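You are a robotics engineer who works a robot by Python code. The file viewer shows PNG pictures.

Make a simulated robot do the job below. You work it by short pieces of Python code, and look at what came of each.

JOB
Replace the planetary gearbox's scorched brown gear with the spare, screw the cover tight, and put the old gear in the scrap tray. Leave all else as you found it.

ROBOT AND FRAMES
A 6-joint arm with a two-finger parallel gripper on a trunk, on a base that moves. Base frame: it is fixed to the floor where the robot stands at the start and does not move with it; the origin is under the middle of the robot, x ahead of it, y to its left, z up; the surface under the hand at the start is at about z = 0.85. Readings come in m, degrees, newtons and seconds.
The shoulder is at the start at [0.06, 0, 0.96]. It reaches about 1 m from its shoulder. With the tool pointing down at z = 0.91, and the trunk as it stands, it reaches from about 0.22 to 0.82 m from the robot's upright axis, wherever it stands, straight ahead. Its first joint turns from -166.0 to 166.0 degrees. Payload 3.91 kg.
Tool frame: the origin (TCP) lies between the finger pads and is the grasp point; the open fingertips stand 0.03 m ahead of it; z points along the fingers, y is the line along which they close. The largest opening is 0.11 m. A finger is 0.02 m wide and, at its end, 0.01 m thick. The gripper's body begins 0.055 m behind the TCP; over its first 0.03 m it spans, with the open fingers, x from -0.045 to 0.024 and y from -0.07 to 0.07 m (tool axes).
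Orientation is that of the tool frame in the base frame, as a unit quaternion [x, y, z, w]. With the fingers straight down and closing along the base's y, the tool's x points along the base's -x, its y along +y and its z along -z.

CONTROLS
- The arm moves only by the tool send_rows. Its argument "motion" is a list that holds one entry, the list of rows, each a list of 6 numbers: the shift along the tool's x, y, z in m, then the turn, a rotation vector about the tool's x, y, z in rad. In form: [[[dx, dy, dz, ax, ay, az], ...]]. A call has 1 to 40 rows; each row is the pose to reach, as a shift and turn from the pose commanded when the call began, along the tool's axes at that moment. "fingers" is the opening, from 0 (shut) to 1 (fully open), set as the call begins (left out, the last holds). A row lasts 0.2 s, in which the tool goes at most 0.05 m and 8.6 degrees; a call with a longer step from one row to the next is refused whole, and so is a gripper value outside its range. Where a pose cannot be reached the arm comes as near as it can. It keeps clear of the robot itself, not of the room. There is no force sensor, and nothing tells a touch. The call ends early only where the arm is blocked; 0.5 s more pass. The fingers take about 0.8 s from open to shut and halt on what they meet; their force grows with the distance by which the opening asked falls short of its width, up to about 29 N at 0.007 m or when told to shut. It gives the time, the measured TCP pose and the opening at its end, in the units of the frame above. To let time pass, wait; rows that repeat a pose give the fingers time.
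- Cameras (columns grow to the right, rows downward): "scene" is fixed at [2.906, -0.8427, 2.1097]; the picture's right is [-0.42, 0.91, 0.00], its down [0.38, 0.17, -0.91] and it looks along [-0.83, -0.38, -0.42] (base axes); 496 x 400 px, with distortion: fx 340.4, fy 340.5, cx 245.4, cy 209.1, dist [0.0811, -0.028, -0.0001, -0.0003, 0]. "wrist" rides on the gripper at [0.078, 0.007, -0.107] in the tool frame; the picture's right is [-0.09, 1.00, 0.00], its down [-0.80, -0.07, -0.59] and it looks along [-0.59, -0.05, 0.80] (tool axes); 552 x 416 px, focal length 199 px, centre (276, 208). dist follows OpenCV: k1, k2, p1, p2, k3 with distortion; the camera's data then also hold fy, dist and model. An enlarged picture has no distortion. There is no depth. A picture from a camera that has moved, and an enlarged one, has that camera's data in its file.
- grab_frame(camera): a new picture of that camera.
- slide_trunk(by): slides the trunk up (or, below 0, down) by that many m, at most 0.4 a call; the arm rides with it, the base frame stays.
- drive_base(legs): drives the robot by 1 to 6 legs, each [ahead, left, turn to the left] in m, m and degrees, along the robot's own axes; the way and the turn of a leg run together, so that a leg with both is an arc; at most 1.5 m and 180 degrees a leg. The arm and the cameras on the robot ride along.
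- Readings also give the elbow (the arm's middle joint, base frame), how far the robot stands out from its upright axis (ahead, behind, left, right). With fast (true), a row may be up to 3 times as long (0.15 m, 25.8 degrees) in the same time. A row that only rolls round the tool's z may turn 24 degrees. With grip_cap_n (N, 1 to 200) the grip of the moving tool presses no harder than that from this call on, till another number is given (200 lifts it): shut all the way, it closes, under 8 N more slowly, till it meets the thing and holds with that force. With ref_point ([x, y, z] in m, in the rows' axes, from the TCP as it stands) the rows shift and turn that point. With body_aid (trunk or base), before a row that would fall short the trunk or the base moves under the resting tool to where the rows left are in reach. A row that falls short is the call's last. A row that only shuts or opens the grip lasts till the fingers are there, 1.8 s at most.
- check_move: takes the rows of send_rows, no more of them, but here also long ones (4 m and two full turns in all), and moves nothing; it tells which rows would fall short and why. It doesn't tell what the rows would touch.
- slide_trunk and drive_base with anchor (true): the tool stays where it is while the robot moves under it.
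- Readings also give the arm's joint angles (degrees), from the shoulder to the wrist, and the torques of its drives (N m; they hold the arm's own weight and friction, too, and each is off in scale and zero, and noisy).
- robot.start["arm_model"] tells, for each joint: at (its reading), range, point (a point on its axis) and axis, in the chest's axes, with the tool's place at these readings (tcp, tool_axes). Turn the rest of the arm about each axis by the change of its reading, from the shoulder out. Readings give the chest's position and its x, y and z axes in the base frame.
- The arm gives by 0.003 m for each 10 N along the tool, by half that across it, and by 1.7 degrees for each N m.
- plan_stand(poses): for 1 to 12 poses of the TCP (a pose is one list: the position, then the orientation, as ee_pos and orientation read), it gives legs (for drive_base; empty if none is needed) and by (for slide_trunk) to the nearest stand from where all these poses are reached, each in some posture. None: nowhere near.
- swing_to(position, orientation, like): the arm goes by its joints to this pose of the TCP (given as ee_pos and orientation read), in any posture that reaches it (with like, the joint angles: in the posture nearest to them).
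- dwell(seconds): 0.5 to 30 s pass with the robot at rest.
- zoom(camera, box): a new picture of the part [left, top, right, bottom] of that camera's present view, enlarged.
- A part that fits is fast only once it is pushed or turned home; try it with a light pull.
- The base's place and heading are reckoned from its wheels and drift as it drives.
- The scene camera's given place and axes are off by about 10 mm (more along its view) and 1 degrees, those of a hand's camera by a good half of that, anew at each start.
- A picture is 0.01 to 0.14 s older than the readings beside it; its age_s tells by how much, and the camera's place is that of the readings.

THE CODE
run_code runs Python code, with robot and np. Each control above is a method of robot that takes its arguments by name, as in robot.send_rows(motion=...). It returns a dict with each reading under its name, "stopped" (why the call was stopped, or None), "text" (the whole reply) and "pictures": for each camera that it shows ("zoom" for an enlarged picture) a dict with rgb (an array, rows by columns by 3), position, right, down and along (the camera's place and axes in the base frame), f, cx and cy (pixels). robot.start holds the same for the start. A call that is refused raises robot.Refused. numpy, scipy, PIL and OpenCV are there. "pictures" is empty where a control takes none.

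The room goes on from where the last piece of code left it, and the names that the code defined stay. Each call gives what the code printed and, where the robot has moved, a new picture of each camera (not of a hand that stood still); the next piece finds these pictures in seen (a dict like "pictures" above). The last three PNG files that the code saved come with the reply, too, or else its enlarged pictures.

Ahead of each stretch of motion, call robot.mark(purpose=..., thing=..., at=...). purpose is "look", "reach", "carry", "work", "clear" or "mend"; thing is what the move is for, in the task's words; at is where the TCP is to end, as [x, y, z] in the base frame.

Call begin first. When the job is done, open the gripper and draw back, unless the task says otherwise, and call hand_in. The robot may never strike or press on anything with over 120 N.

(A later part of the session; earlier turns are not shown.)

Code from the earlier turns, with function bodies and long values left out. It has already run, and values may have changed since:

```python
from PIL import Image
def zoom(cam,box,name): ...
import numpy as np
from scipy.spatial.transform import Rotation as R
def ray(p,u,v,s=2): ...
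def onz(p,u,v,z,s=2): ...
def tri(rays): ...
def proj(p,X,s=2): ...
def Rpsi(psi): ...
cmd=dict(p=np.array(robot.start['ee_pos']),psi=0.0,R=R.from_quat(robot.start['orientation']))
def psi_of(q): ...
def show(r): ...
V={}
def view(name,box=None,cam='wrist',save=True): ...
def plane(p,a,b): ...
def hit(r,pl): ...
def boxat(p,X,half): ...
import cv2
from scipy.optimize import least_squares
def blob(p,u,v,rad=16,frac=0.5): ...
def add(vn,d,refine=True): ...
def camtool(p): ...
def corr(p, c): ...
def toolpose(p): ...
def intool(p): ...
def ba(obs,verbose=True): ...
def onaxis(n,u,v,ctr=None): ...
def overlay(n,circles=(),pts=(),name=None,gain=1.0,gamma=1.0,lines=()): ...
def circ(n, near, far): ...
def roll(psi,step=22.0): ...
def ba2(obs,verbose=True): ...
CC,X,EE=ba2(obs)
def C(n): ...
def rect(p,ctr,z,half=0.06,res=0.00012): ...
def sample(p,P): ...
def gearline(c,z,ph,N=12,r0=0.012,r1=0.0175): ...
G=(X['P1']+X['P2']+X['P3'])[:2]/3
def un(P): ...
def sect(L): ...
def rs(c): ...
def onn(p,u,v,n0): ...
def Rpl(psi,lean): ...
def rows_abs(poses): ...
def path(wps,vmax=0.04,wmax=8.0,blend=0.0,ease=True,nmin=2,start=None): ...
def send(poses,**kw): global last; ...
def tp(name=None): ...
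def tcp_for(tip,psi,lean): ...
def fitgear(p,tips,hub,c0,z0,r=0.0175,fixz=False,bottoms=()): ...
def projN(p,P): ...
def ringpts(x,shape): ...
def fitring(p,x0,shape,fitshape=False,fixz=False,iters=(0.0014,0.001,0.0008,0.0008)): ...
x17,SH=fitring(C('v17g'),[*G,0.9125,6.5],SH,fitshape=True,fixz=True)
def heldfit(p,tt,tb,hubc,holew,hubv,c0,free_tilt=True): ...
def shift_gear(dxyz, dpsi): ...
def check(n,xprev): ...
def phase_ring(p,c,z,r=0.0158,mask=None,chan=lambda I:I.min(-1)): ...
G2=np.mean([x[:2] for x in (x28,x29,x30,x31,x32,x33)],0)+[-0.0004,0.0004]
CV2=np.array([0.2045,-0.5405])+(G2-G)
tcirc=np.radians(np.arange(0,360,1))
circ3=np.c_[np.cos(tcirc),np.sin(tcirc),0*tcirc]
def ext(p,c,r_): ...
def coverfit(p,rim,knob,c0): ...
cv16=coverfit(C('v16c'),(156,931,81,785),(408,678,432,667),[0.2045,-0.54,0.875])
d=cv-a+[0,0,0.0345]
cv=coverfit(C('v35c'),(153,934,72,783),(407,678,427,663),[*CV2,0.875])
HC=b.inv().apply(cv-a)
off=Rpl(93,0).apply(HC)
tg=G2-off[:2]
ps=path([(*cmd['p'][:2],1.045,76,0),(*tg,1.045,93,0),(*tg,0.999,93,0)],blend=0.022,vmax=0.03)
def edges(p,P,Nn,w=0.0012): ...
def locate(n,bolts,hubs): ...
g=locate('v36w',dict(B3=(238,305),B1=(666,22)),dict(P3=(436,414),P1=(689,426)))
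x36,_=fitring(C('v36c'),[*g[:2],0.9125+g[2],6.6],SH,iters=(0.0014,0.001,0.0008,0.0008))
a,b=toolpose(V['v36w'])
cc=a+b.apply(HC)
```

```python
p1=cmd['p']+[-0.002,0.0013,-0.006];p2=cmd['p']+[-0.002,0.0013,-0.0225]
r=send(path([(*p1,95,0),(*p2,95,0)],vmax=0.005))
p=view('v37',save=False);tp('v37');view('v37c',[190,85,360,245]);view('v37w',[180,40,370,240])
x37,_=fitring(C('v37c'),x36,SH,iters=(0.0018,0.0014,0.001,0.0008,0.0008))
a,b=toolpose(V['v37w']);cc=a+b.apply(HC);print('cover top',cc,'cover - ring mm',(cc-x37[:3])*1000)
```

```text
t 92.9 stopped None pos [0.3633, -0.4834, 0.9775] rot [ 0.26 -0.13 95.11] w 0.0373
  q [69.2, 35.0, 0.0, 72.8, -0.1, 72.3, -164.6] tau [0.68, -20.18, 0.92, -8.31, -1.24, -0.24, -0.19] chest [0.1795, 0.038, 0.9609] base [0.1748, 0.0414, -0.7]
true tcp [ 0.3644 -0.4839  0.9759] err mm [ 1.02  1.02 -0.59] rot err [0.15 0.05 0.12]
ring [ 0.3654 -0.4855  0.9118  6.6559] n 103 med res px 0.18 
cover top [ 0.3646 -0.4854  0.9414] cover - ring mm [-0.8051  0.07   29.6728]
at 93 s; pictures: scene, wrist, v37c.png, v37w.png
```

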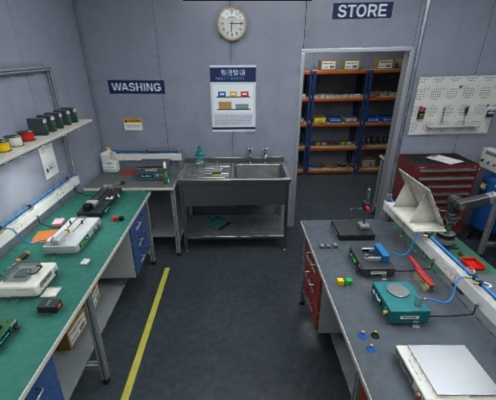

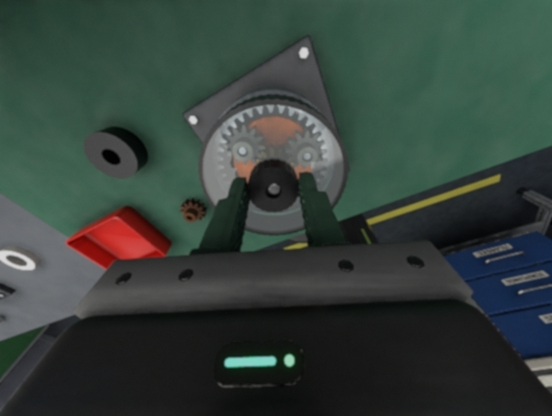

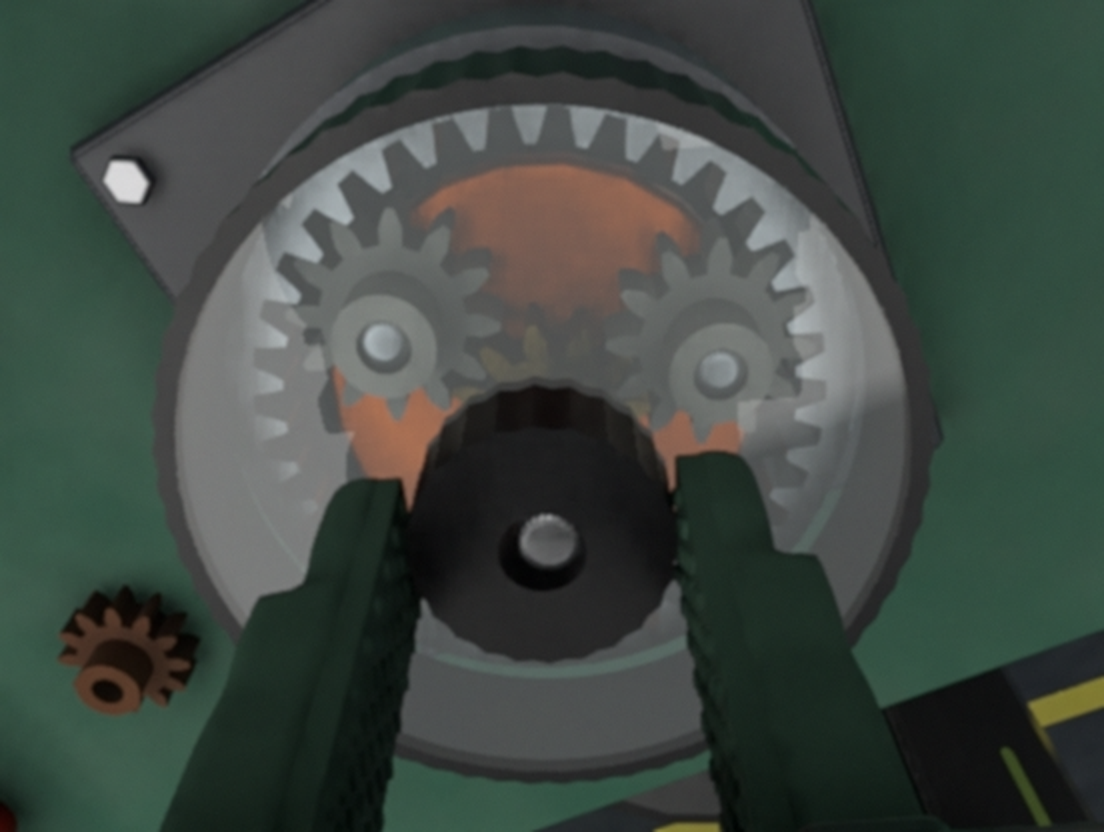

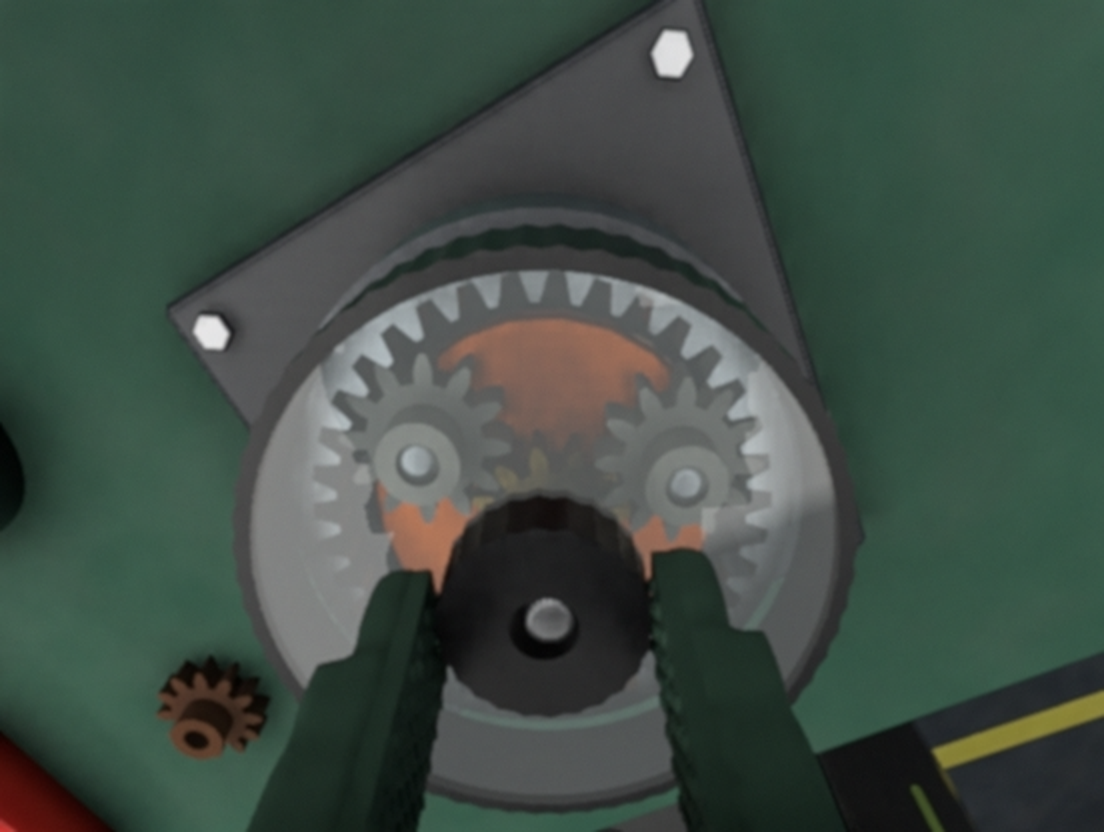

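```python
def rimfit(p,c0,r_=0.0564):
    # outer edge of the cover's top rim against the green mat
    x=np.array(c0,float);t=np.radians(np.arange(0,360,1.0));E=np.c_[np.cos(t),np.sin(t),0*t]
    for w in (0.002,0.0015,0.0012):
        P=x+E*r_;s=np.linspace(-w,w,31);I=sample(p,P[:,None,:]+E[:,None,:]*s[None,:,None]);g=(I[...,1]-I[...,0])/(I.sum(-1)+1)
        lo=g[:,:4].mean(1);hi=g[:,-4:].mean(1);uv=projN(p,P);h,wd=p['rgb'].shape[:2]
        ok=(hi-lo>0.05)&(abs(lo)<0.035)&(uv[:,0]>6)&(uv[:,0]<wd-6)&(uv[:,1]>6)&(uv[:,1]<h-6)
        fr=np.clip((g-lo[:,None])/np.maximum(hi-lo,1e-3)[:,None],0,1);off=w-fr.mean(1)*2*w*31/30+w/30
        UV=projN(p,P+E*off[:,None])[ok]
        def res(y):
            D=p['along']+p['right']*((UV[:,:1]-p['cx'])/p['f'])+p['down']*((UV[:,1:]-p['cy'])/p['f'])
            Q=p['position']+D*((y[2]-p['position'][2])/D[:,2:]);return (np.linalg.norm(Q[:,:2]-y[:2],axis=1)-r_)*1000
        x=least_squares(res,x,x_scale=0.001,loss='soft_l1',f_scale=0.3).x
    return x,ok.sum()
import io,contextlib
def gap(n,g0):
    p=C(n);a,b=toolpose(V[n])
    c,k=rimfit(p,a+b.apply([0.001,0,0.0345]))
    with contextlib.redirect_stdout(io.StringIO()): x,_=fitring(p,[c[0],c[1],g0,6.7],SH,iters=(0.002,0.0016,0.0014,0.001,0.0008,0.0008))
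    print(n,'cover-ring mm',((c-x[:3])*1000).round(2),'cover in tool',(b.inv().apply(c-a)*1000).round(2),'n',k,'ring',x);return c,x
for n in ('v5g','v6g','v7g','v9g','v10g','v11g','v12g','v13g','v14g','v37c'): gap(n,0.912)
```

```text
v5g cover-ring mm [ 0.67 -0.73 17.64] cover in tool [ 0.85 -0.09 33.96] n 231 ring [ 0.3641 -0.4848  0.9127  6.7443]
v6g cover-ring mm [-0.22  0.95 18.89] cover in tool [ 0.8  -0.12 33.57] n 244 ring [ 0.3663 -0.4869  0.9124  6.7437]
v7g cover-ring mm [ 0.29 -0.99 19.5 ] cover in tool [ 0.88 -0.16 33.99] n 243 ring [ 0.3647 -0.4842  0.9126  6.7393]
v9g cover-ring mm [ 0.65 -0.76 19.42] cover in tool [ 0.44 -0.12 34.67] n 233 ring [ 0.3655 -0.4856  0.9123  6.6207]
v10g cover-ring mm [ 0.35  0.9  20.47] cover in tool [ 0.39 -0.09 34.28] n 206 ring [ 0.3645 -0.4871  0.9133  6.7363]
v11g cover-ring mm [-1.09  0.15 21.61] cover in tool [ 0.55 -0.06 33.85] n 228 ring [ 0.3665 -0.486   0.912   6.7667]
v12g cover-ring mm [ 0.29 -1.02 21.34] cover in tool [ 0.53 -0.2  34.77] n 243 ring [ 0.3654 -0.4835  0.9136  6.7158]
v13g cover-ring mm [ 0.59 -0.71 21.18] cover in tool [ 0.67 -0.05 35.55] n 236 ring [ 0.3643 -0.4856  0.9119  6.6605]
v14g cover-ring mm [ 0.64  1.37 25.26] cover in tool [ 0.63  0.06 35.31] n 206 ring [ 0.3639 -0.4867  0.9118  6.7677]
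v37c cover-ring mm [-0.77  0.01 29.51] cover in tool [ 1.68 -0.02 34.62] n 237 ring [ 0.3654 -0.4855  0.9118  6.6559]
at 93 s; pictures: none, as the robot has not moved
```

```python
r=send(path([(*(cmd['p']+[0.0006,-0.0009,-0.003]),95,0),(*(cmd['p']+[0.0006,-0.0009,-0.0105]),95,0)],vmax=0.003))
tp();view('v38c',[190,85,360,245]);gap('v38c',0.912)
```

```text
t 94.2 stopped None pos [0.3648, -0.4853, 0.9698] rot [-0.26 -0.   95.11] w 0.0373
  q [69.2, 35.5, 0.0, 73.4, 0.0, 71.0, -164.7] tau [1.92, -15.68, 0.73, -6.22, -0.92, -0.31, -0.29] chest [0.1795, 0.0384, 0.961] base [0.1749, 0.0414, -0.7]
true tcp [ 0.3643 -0.4845  0.9696] err mm [0.3  1.34 3.63] rot err [-0.05  0.02  0.1 ]
v38c cover-ring mm [-0.01 -1.09 21.92] cover in tool [ 1.68 -0.11 34.78] n 220 ring [ 0.3646 -0.4851  0.9129  6.5776]
at 94 s; pictures: scene, wrist, v38c.png
```

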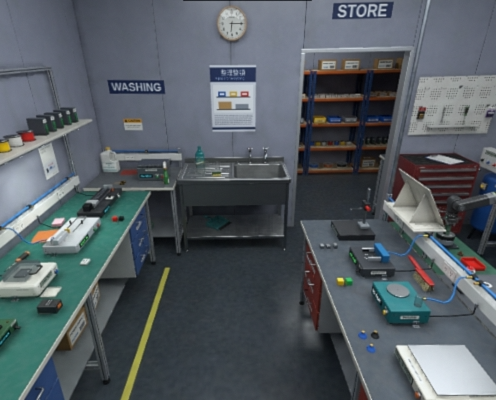

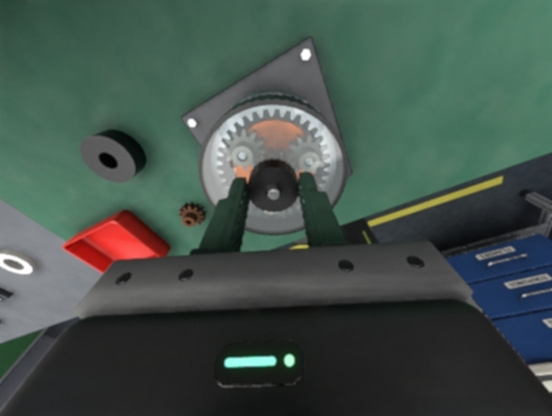

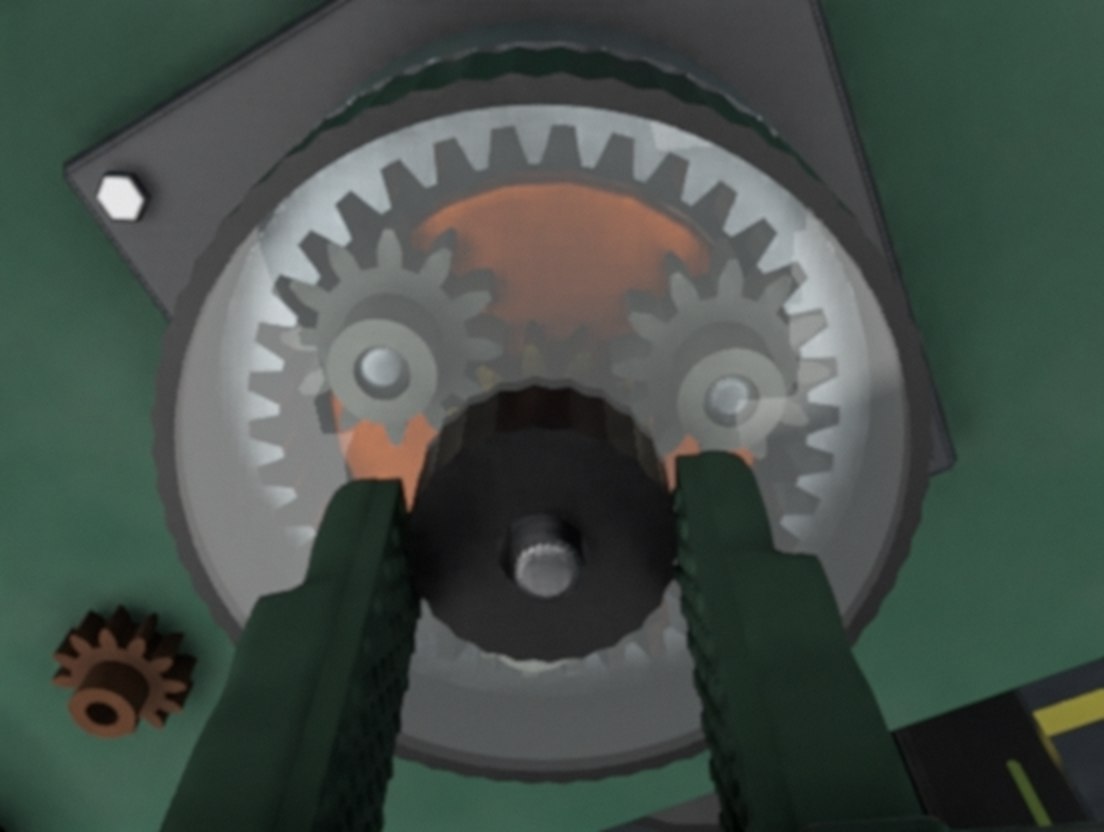

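```python
HCxy=np.array([0.0014,0,0])
CTR=(cmd['p']+cmd['R'].apply(HCxy))[:2]+[0.0002,0.0004];print(CTR)
def screw(psi1,z1,off,wmax=8.0):
    ps=path([(*cmd['p'][:2],z1,psi1,0)],wmax=wmax)
    return [(np.r_[CTR-Rpl(q[1],0).apply(off)[:2],q[0][2]],q[1],0) for q in ps]
robot.mark(purpose='work',thing='screw the gearbox cover on',at=[CTR[0],CTR[1],0.967])
r=send(screw(-70,0.9657,HCxy));view('v39c',[190,85,360,245],save=False);gap('v39c',0.912)
if not r['stopped']:
    r=send(screw(-236,0.9652,HCxy));tp();view('v40c',[190,85,360,245]);gap('v40c',0.912)
```

```text
[ 0.3643 -0.4868]
t 99.1 stopped None pos [0.3655, -0.4879, 0.9691] rot [ -0.12   0.12 -69.64] w 0.0373
  q [69.2, 36.0, 0.0, 72.7, -0.1, 71.3, 0.0] tau [1.86, -16.31, 0.4, -6.68, -0.91, -0.32, -0.26] chest [0.1794, 0.0384, 0.9609] base [0.1748, 0.0414, -0.7]
v39c cover-ring mm [-0.19  0.91 21.18] cover in tool [ 1.51 -0.11 34.57] n 245 ring [ 0.3651 -0.4882  0.9136  6.3937]
t 103.9 stopped None pos [0.3641, -0.4845, 0.9678] rot [ -0.    -0.   124.21] w 0.0373
  q [69.3, 35.7, 0.0, 73.4, 0.0, 70.9, 166.1] tau [0.27, -17.11, 0.98, -8.13, -0.65, -0.77, -0.22] chest [0.1792, 0.0385, 0.9609] base [0.1748, 0.0414, -0.7]
true tcp [ 0.3633 -0.4855  0.967 ] err mm [-0.31  0.14  1.8 ] rot err [-0.01 -0.14  0.34]
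v40c cover-ring mm [ 0.47 -0.87 19.88] cover in tool [ 1.59 -0.17 34.99] n 242 ring [ 0.3639 -0.4859  0.9121  6.6007]
at 104 s; pictures: scene, wrist, v40c.png
```

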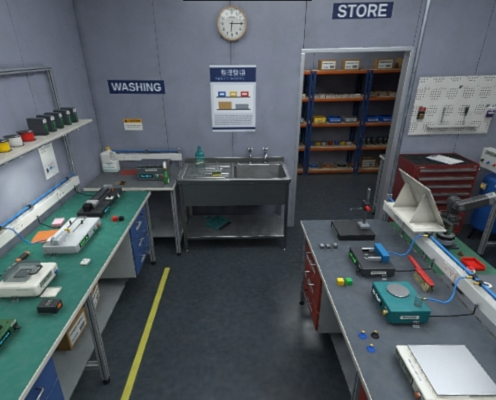

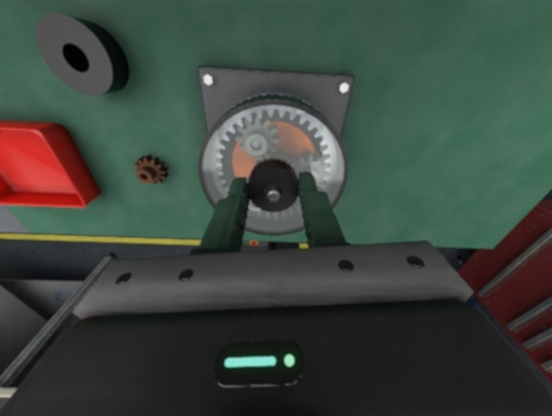

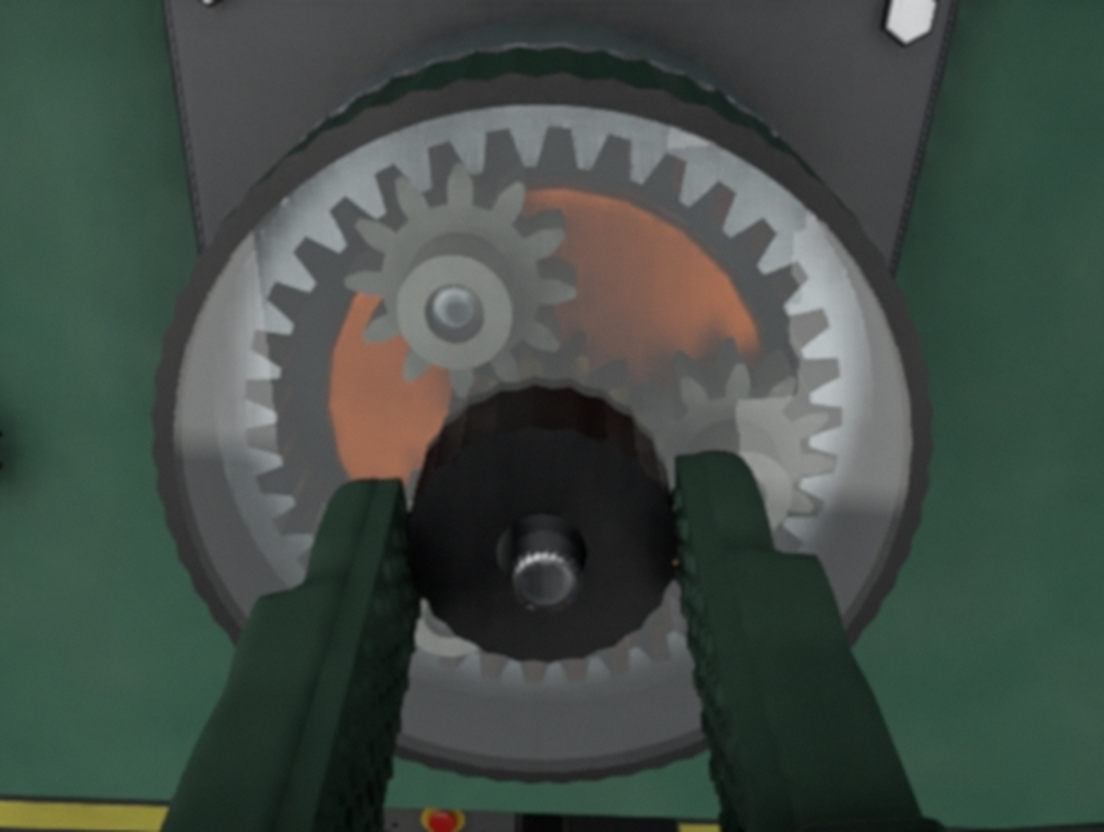

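```python
robot.mark(purpose='work',thing='screw the gearbox cover on: new hold on the knob',at=[CTR[0],CTR[1],0.9665])
r=send([((*CTR,0.9665),cmd['psi'],0)]*3,fingers=0.52)
r=send(roll(95))
r=send([(cmd['p'],cmd['psi'])],fingers=0.0)
view('v41c',[190,85,360,245]);c_,x_=gap('v41c',0.912)
a,b=toolpose(V['v41c']);off=b.inv().apply(c_-a);off[2]=0;off[0]=np.clip(off[0]-0.0003,-0.002,0.002);off[1]=0
robot.mark(purpose='work',thing='screw the gearbox cover on',at=[CTR[0],CTR[1],0.9645])
r=send(screw(-70,0.965,off));view('v42c',[190,85,360,245],save=False);gap('v42c',0.912)
if not r['stopped']:
    r=send(screw(-236,0.964,off));tp();view('v43c',[190,85,360,245]);gap('v43c',0.912)
```

```text
t 104.5 stopped None pos [0.3652, -0.4869, 0.968] rot [ -0.    -0.   124.21] w 0.0571
  q [69.2, 35.9, 0.0, 73.1, 0.1, 71.0, 166.2] tau [0.72, -20.43, 0.55, -7.98, -1.01, -0.24, -0.23] chest [0.1795, 0.038, 0.9608] base [0.1749, 0.0414, -0.7]
t 108.4 stopped None pos [0.3631, -0.4852, 0.9682] rot [-0.26 -0.   94.94] w 0.0571
  q [69.4, 35.6, 0.0, 73.5, 0.1, 70.7, -164.8] tau [1.13, -19.68, 0.75, -8.54, -1.05, -0.19, -0.16] chest [0.1795, 0.0381, 0.9609] base [0.1748, 0.0414, -0.7]
t 109.6 stopped None pos [0.365, -0.4858, 0.9681] rot [-0.13 -0.13 95.11] w 0.0371
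  q [69.4, 35.8, 0.0, 73.3, 0.2, 70.8, -165.0] tau [1.66, -20.28, 0.94, -8.92, -1.51, -0.11, -0.23] chest [0.1797, 0.038, 0.9609] base [0.1749, 0.0414, -0.7]
v41c cover-ring mm [-0.03 -1.14 20.08] cover in tool [ 0.26 -0.11 33.98] n 220 ring [ 0.3643 -0.4853  0.9126  6.5971]
t 114.6 stopped None pos [0.3644, -0.487, 0.9659] rot [ -0.24   0.12 -69.96] w 0.0371
  q [69.2, 35.8, 0.0, 73.4, -0.2, 70.6, 0.6] tau [1.91, -18.26, 0.78, -7.24, -1.16, 0.11, -0.22] chest [0.1796, 0.0382, 0.9609] base [0.1748, 0.0414, -0.7]
v42c cover-ring mm [-0.19  0.95 19.24] cover in tool [ 0.11 -0.11 33.87] n 245 ring [ 0.3654 -0.4877  0.9128  6.5981]
t 119.4 stopped None pos [0.3657, -0.4865, 0.9652] rot [  0.14  -0.28 124.05] w 0.0371
  q [69.3, 35.9, 0.0, 73.4, 0.1, 70.7, 166.1] tau [2.17, -19.03, 0.6, -6.17, -1.06, 0.51, -0.22] chest [0.1797, 0.0379, 0.9609] base [0.1749, 0.0414, -0.7]
true tcp [ 0.3651 -0.4877  0.9641] err mm [ 0.75 -0.85  0.11] rot err [ 0.15 -0.11  0.15]
v43c cover-ring mm [ 0.45 -0.9  18.03] cover in tool [ 0.16 -0.14 34.15] n 240 ring [ 0.3649 -0.4868  0.9119  6.3409]
at 119 s; pictures: scene, wrist, v41c.png, v43c.png
```

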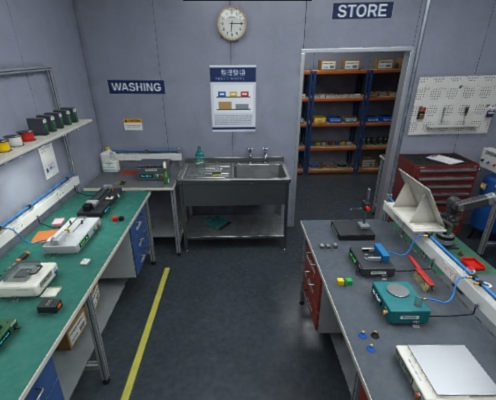

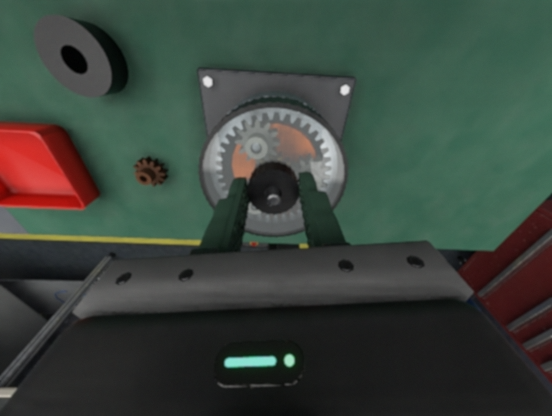

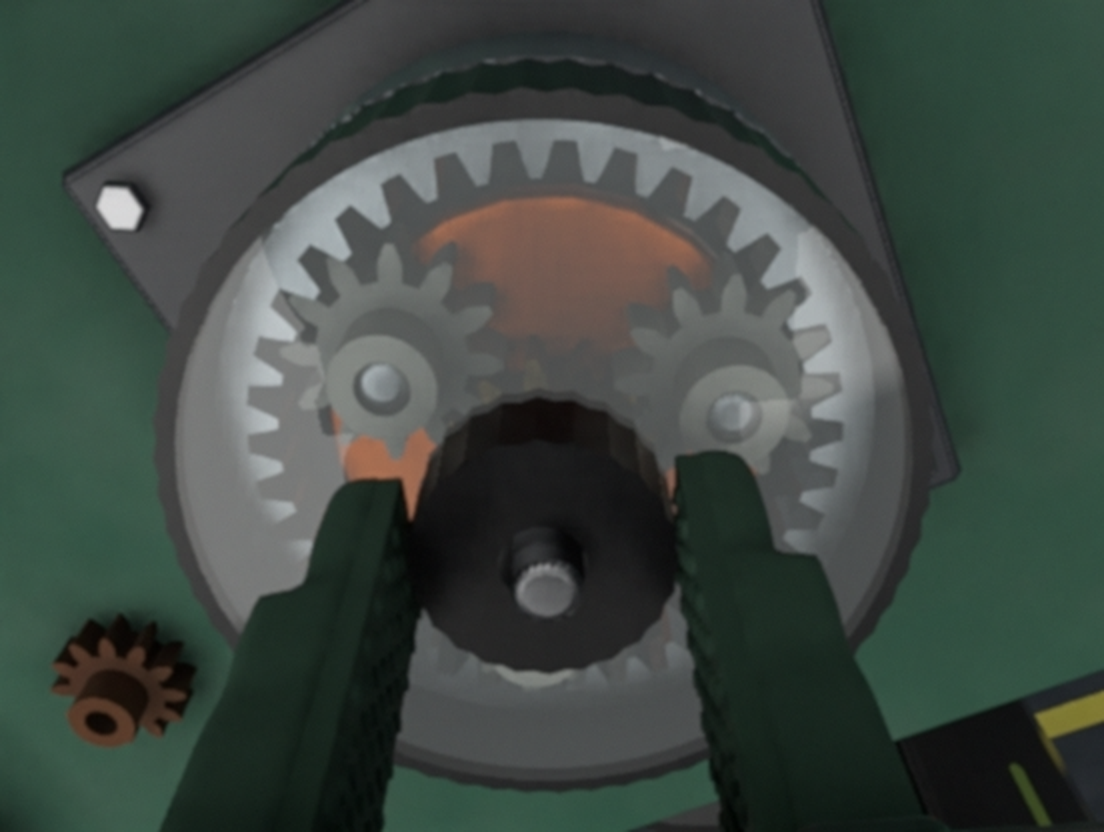

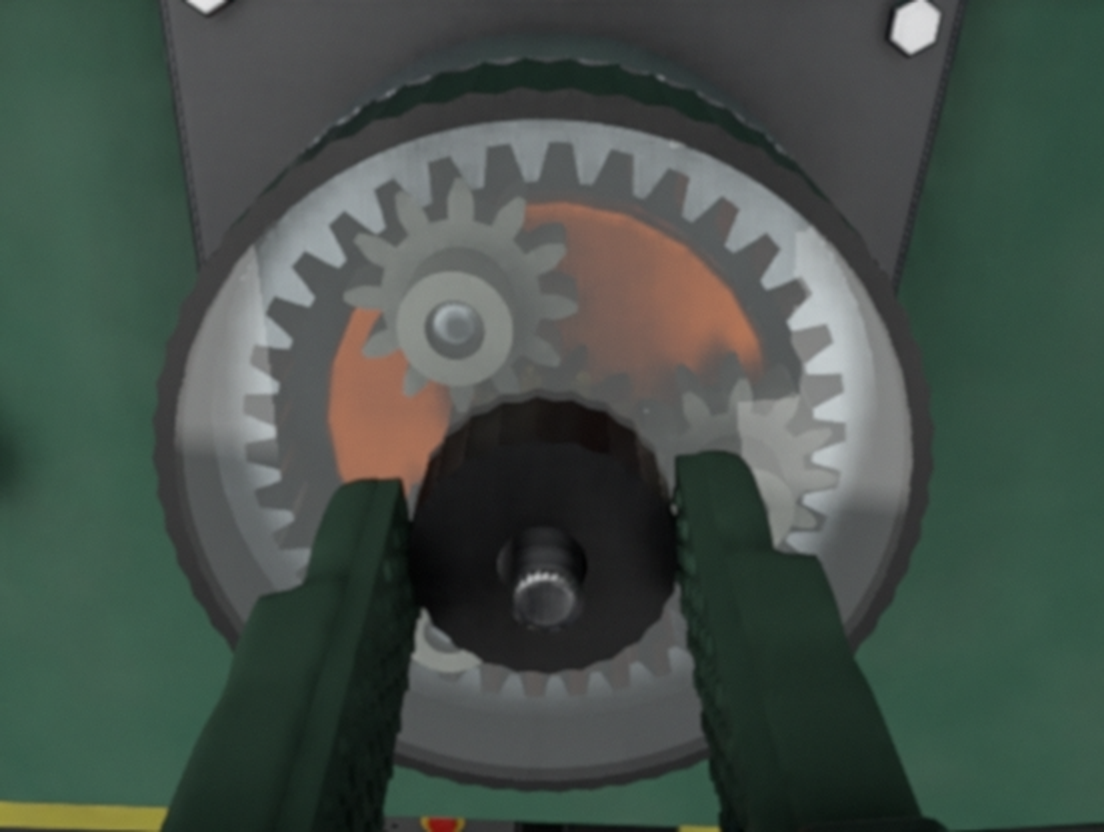

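```python
def knurl(n):
    p=C(n);a,b=toolpose(V[n]);c,_=rimfit(p,a+b.apply([0.001,0,0.0345]))
    t=np.radians(np.arange(0,360,0.25));E=np.c_[np.cos(t),np.sin(t),0*t];P=c+E*0.0564;w=0.0015
    s=np.linspace(-w,w,31);I=sample(p,P[:,None,:]+E[:,None,:]*s[None,:,None]);g=(I[...,1]-I[...,0])/(I.sum(-1)+1)
    lo=g[:,:4].mean(1);hi=g[:,-4:].mean(1);ok=(hi-lo>0.05)&(abs(lo)<0.035)
    off=np.clip((g-lo[:,None])/np.maximum(hi-lo,1e-3)[:,None],0,1).mean(1);off=(off-off[ok].mean())*ok
    xa=b.apply([1,0,0]);yaw=np.arctan2(xa[1],xa[0])
    F=[(off*np.exp(1j*k*(t-yaw))).sum() for k in range(20,100)];k=int(np.argmax(np.abs(F)));K=k+20
    print(n,'knurls',K,'phase in hand',round(np.degrees(np.angle(F[k]))/K%(360/K),2))
for n in ('v5g','v6g','v7g','v41c','v42c','v43c'): knurl(n)
robot.mark(purpose='work',thing='screw the gearbox cover on: new hold on the knob',at=[CTR[0],CTR[1],0.9645])
r=send([((*CTR,0.9645),cmd['psi'],0)]*3,fingers=0.52)
r=send(roll(-5))
r=send([(cmd['p'],cmd['psi'])],fingers=0.0)
view('v44c',[190,85,360,245],save=False);gap('v44c',0.912);knurl('v44c')
robot.mark(purpose='work',thing='screw the gearbox cover tight',at=[CTR[0],CTR[1],0.9635])
r=send(screw(-65,0.9635,np.zeros(3),wmax=6));tp();view('v45c',[190,85,360,245]);gap('v45c',0.912);knurl('v45c')
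```

```text
v5g knurls 60 phase in hand 1.77
v6g knurls 60 phase in hand 1.66
v7g knurls 60 phase in hand 1.67
v41c knurls 60 phase in hand 0.4
v42c knurls 60 phase in hand 0.39
v43c knurls 60 phase in hand 0.38
t 120.7 stopped None pos [0.3644, -0.4852, 0.9643] rot [ -0.    -0.42 124.05] w 0.0569
  q [69.4, 35.9, 0.0, 73.5, 0.1, 70.6, 166.1] tau [1.01, -20.08, 1.05, -8.36, -1.08, -0.19, -0.27] chest [0.1794, 0.0381, 0.9609] base [0.1748, 0.0414, -0.7]
t 123.6 stopped None pos [0.3646, -0.4857, 0.9651] rot [ 0.    0.   -4.81] w 0.0569
  q [69.3, 35.9, 0.0, 73.4, 0.0, 70.6, -64.8] tau [0.77, -19.75, 0.86, -7.94, -0.97, -0.15, -0.17] chest [0.1795, 0.038, 0.9609] base [0.1748, 0.0414, -0.7]
t 124.6 stopped None pos [0.3645, -0.4856, 0.9651] rot [ 0.    0.   -4.81] w 0.0368
  q [69.2, 36.0, 0.0, 73.3, 0.0, 70.7, -64.8] tau [0.22, -19.27, 0.62, -6.98, -0.59, -0.06, -0.13] chest [0.1793, 0.038, 0.9609] base [0.1748, 0.0414, -0.7]
v44c cover-ring mm [-1.01  0.24 18.64] cover in tool [-0.09 -0.15 33.45] n 208 ring [ 0.3658 -0.4878  0.9121  6.599 ]
v44c knurls 60 phase in hand 3.32
t 127.3 stopped None pos [0.3646, -0.4855, 0.9647] rot [  0.     0.   -64.42] w 0.0362
  q [69.3, 36.0, 0.0, 73.4, 0.0, 70.5, -5.3] tau [1.89, -18.37, 0.81, -7.32, -0.78, 0.14, 0.11] chest [0.1795, 0.0381, 0.9609] base [0.1749, 0.0414, -0.7]
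true tcp [ 0.3651 -0.4877  0.9637] err mm [ 0.77 -0.85  0.21] rot err [ 0.02 -0.07  0.58]
v45c cover-ring mm [-0.32  0.93 18.05] cover in tool [-0.01 -0.15 33.52] n 245 ring [ 0.3653 -0.4887  0.9121  6.461 ]
v45c knurls 60 phase in hand 5.7
at 127 s; pictures: scene, wrist, v45c.png
```

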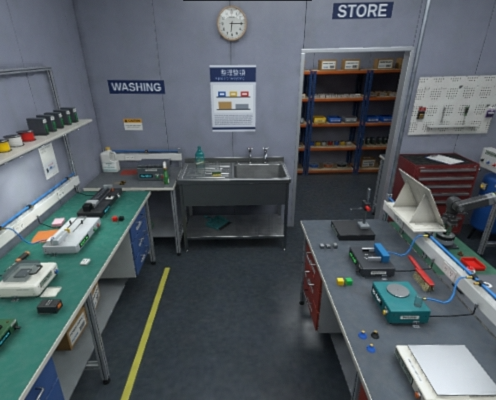

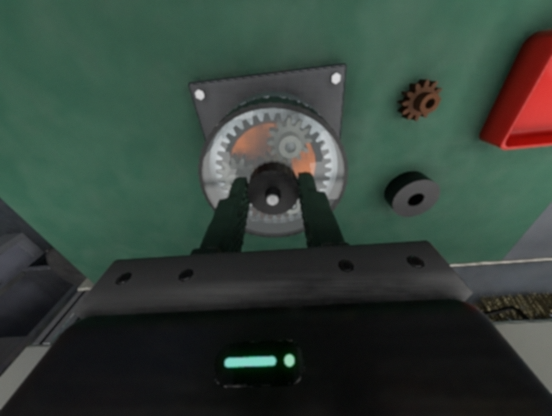

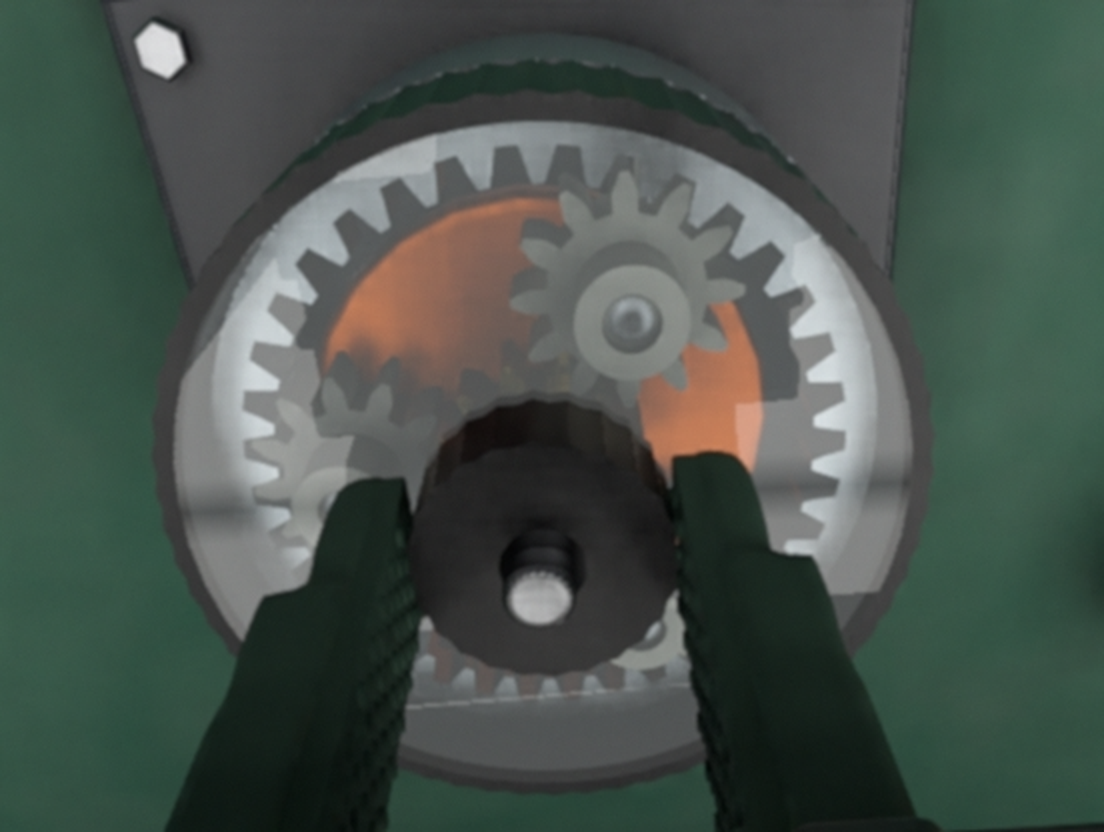

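```python
r=send(screw(-85,0.9635,np.zeros(3),wmax=5));tp();view('v46c',[190,85,360,245]);gap('v46c',0.912);knurl('v46c')
```

```text
t 128.9 stopped None pos [0.3653, -0.4863, 0.964] rot [  0.    -0.38 -84.32] w 0.0374
  q [69.3, 35.8, 0.0, 73.7, 0.1, 70.2, 14.6] tau [2.35, -19.96, 0.9, -8.58, -1.14, -0.07, 0.2] chest [0.1797, 0.038, 0.9608] base [0.1749, 0.0414, -0.7]
true tcp [ 0.3652 -0.4862  0.9644] err mm [0.82 0.61 0.85] rot err [-0.11 -0.28  0.69]
v46c cover-ring mm [ 0.17  1.03 17.94] cover in tool [-0.23  0.   33.31] n 224 ring [ 0.3652 -0.4875  0.9131  6.5638]
v46c knurls 60 phase in hand 0.38
at 129 s; pictures: scene, wrist, v46c.png
```

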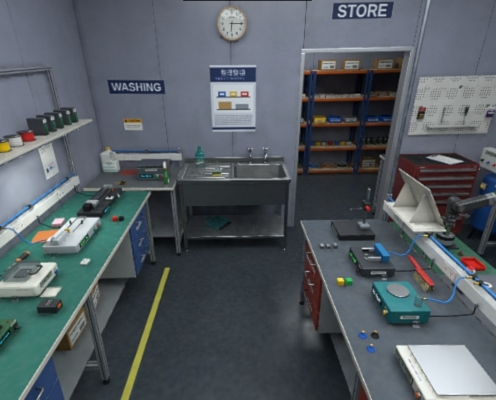

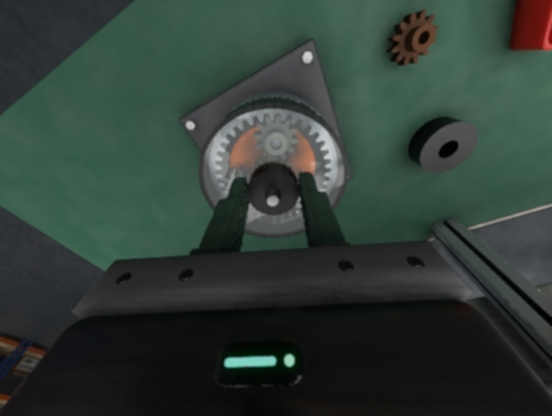

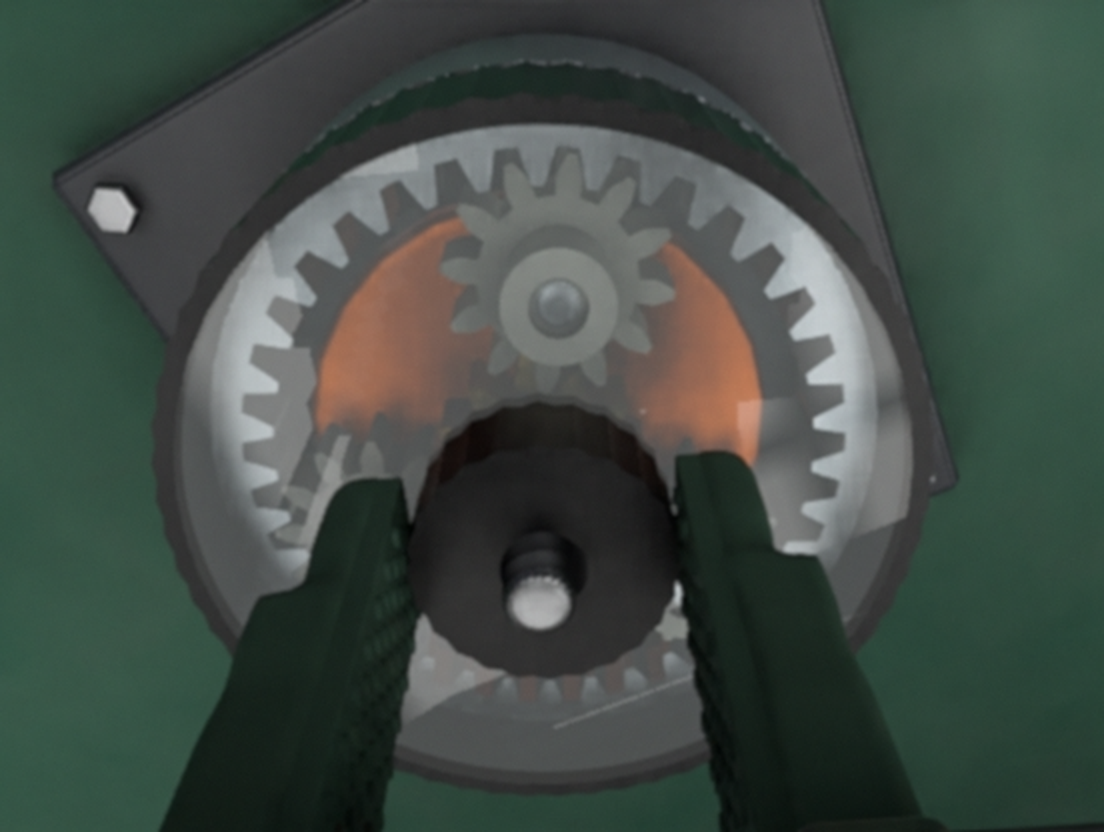

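```python
def knobphase(n):
    p=C(n);a,b=toolpose(V[n]);c,_=rimfit(p,a+b.apply([0.001,0,0.0345]));xa=b.apply([1,0,0]);yaw=np.arctan2(xa[1],xa[0])
    t=np.radians(np.r_[np.arange(125,235,0.5)]);E=np.c_[np.cos(t+yaw),np.sin(t+yaw),0*t];P=c+[0,0,0.014]+E*0.0186;w=0.0014
    s=np.linspace(-w,w,31);I=sample(p,P[:,None,:]+E[:,None,:]*s[None,:,None]).mean(-1)
    lo=I[:,:3].mean(1);hi=I[:,-3:].mean(1);off=1-np.clip((I-lo[:,None])/np.maximum(hi-lo,1)[:,None],0,1).mean(1)
    off=(off-np.polyval(np.polyfit(t,off,2),t))*np.hanning(len(t))
    Ks=np.arange(14,40);F=np.array([(off*np.exp(1j*k*(t-np.pi))).sum() for k in Ks]);K=Ks[np.argmax(abs(F))]
    print(n,'best',K,'phase(24)',round(np.degrees(np.angle(F[Ks==24][0]))/24%15,2))
for n in ('v41c','v43c','v44c','v45c','v46c'): knobphase(n)
im=[cv2.resize(V[n]['rgb'][180:350,185:360],None,fx=2.2,fy=2.2,interpolation=cv2.INTER_CUBIC) for n in ('v44c','v45c','v46c')]
Image.fromarray((255*(np.hstack(im)/255.)**0.6).astype(np.uint8)).save('k.png')
```

```text
v41c best 24 phase(24) 12.45
v43c best 24 phase(24) 12.73
v44c best 25 phase(24) 6.23
v45c best 23 phase(24) 13.74
v46c best 24 phase(24) 11.77
at 129 s; pictures: k.png
```

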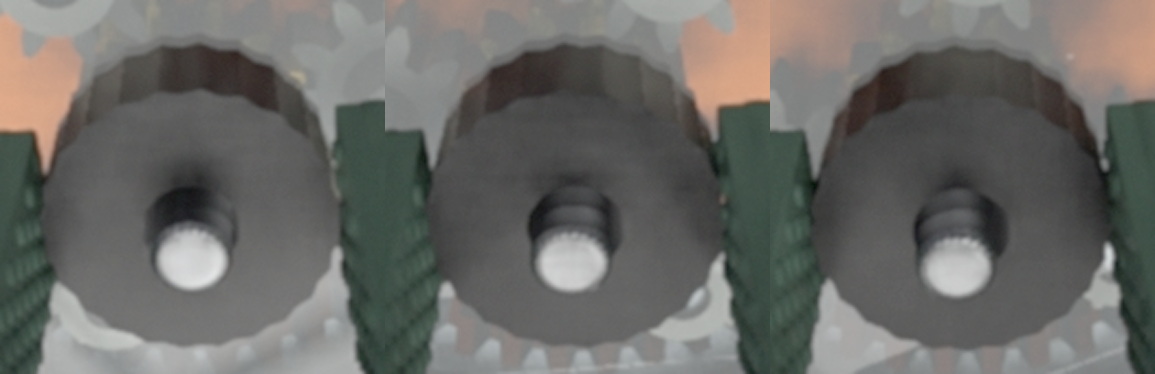

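```python
r=send(screw(-109,0.9635,np.zeros(3),wmax=5));tp();view('v47c',[190,85,360,245]);gap('v47c',0.912);knurl('v47c');knobphase('v47c')
```

```text
t 130.6 stopped None pos [0.3657, -0.4858, 0.9636] rot [   0.      0.   -107.82] w 0.0368
  q [69.2, 35.9, 0.0, 73.6, 0.1, 70.5, 38.1] tau [2.64, -18.92, 0.75, -7.31, -0.9, -0.07, 0.39] chest [0.1796, 0.0381, 0.9609] base [0.1749, 0.0414, -0.7]
true tcp [ 0.3652 -0.4867  0.9638] err mm [0.87 0.11 0.3 ] rot err [ 0.12 -0.1   1.19]
v47c cover-ring mm [ 0.46  0.81 17.72] cover in tool [-0.99 -0.07 33.13] n 207 ring [ 0.3644 -0.4884  0.913   6.5174]
v47c knurls 60 phase in hand 5.82
v47c best 24 phase(24) 5.01
at 131 s; pictures: scene, wrist, v47c.png
```

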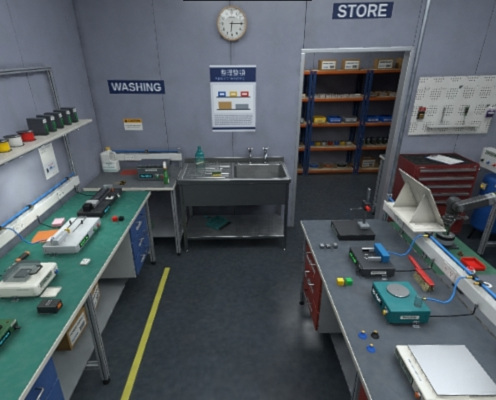

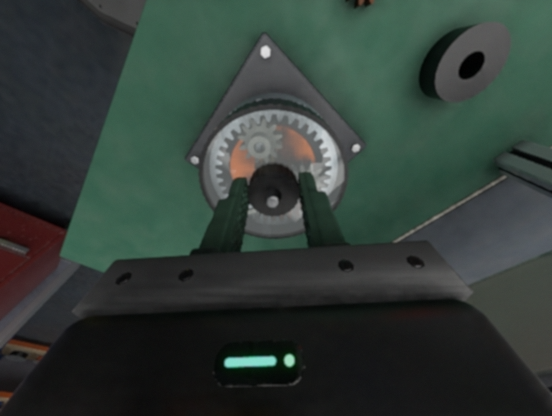

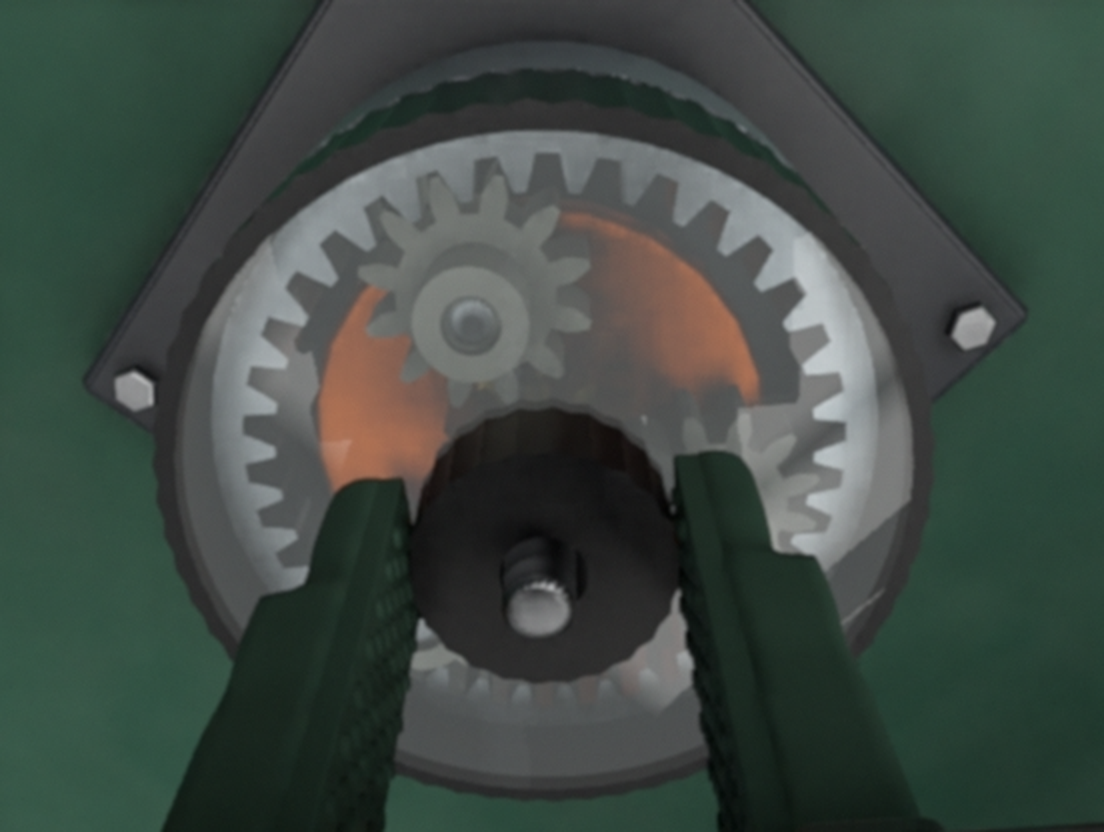

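```python
OG=onz(C('v45c') if False else corr(dict(seen['wrist'],ee=0),CC),0,0,0.874)[:2]*0+onz(C('v37w'),197,741,0.874)[:2];print(OG,onz(C('v33'),795,274,0.874))
OG=(OG+onz(C('v33'),795,274,0.874)[:2])/2
robot.mark(purpose='clear',thing='gearbox cover',at=[CTR[0],CTR[1],1.0])
r=send([((*CTR,0.9645),-108,0)]*3,fingers=0.47)
robot.mark(purpose='reach',thing='old gear',at=[OG[0],OG[1],0.896])
r=send(path([(*CTR,1.02,-105,0),(*OG,1.0,-70,0),(*OG,0.93,-63.4,0)],blend=0.03))
p=view('v48');tp('v48');view('v48s',boxat(p,(*OG,0.865),36));view('v48g',boxat(p,(*G2,0.92),75))
```

```text
[ 0.4747 -0.3952] [ 0.4735 -0.3953  0.874 ]
t 131.3 stopped None pos [0.365, -0.4858, 0.9639] rot [   0.13    0.13 -107.82] w 0.0516
  q [69.3, 35.9, 0.0, 73.5, 0.1, 70.6, 38.0] tau [0.95, -19.38, 0.7, -8.45, -1.05, -0.08, -0.21] chest [0.1794, 0.038, 0.9609] base [0.1748, 0.0414, -0.7]
t 133.8 stopped None pos [0.4763, -0.3948, 0.9312] rot [  0.     0.12 -63.5 ] w 0.0516
  q [53.4, 33.0, 0.0, 84.5, -0.1, 62.6, 9.7] tau [1.13, -18.35, 0.81, -7.37, -0.94, -0.06, -0.14] chest [0.1798, 0.0384, 0.9609] base [0.1748, 0.0414, -0.7]
true tcp [ 0.4754 -0.3946  0.9309] err mm [1.33 0.63 0.87] rot err [ 0.06  0.13 -0.08]
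at 134 s; pictures: scene, wrist, v48.png, v48s.png, v48g.png
```

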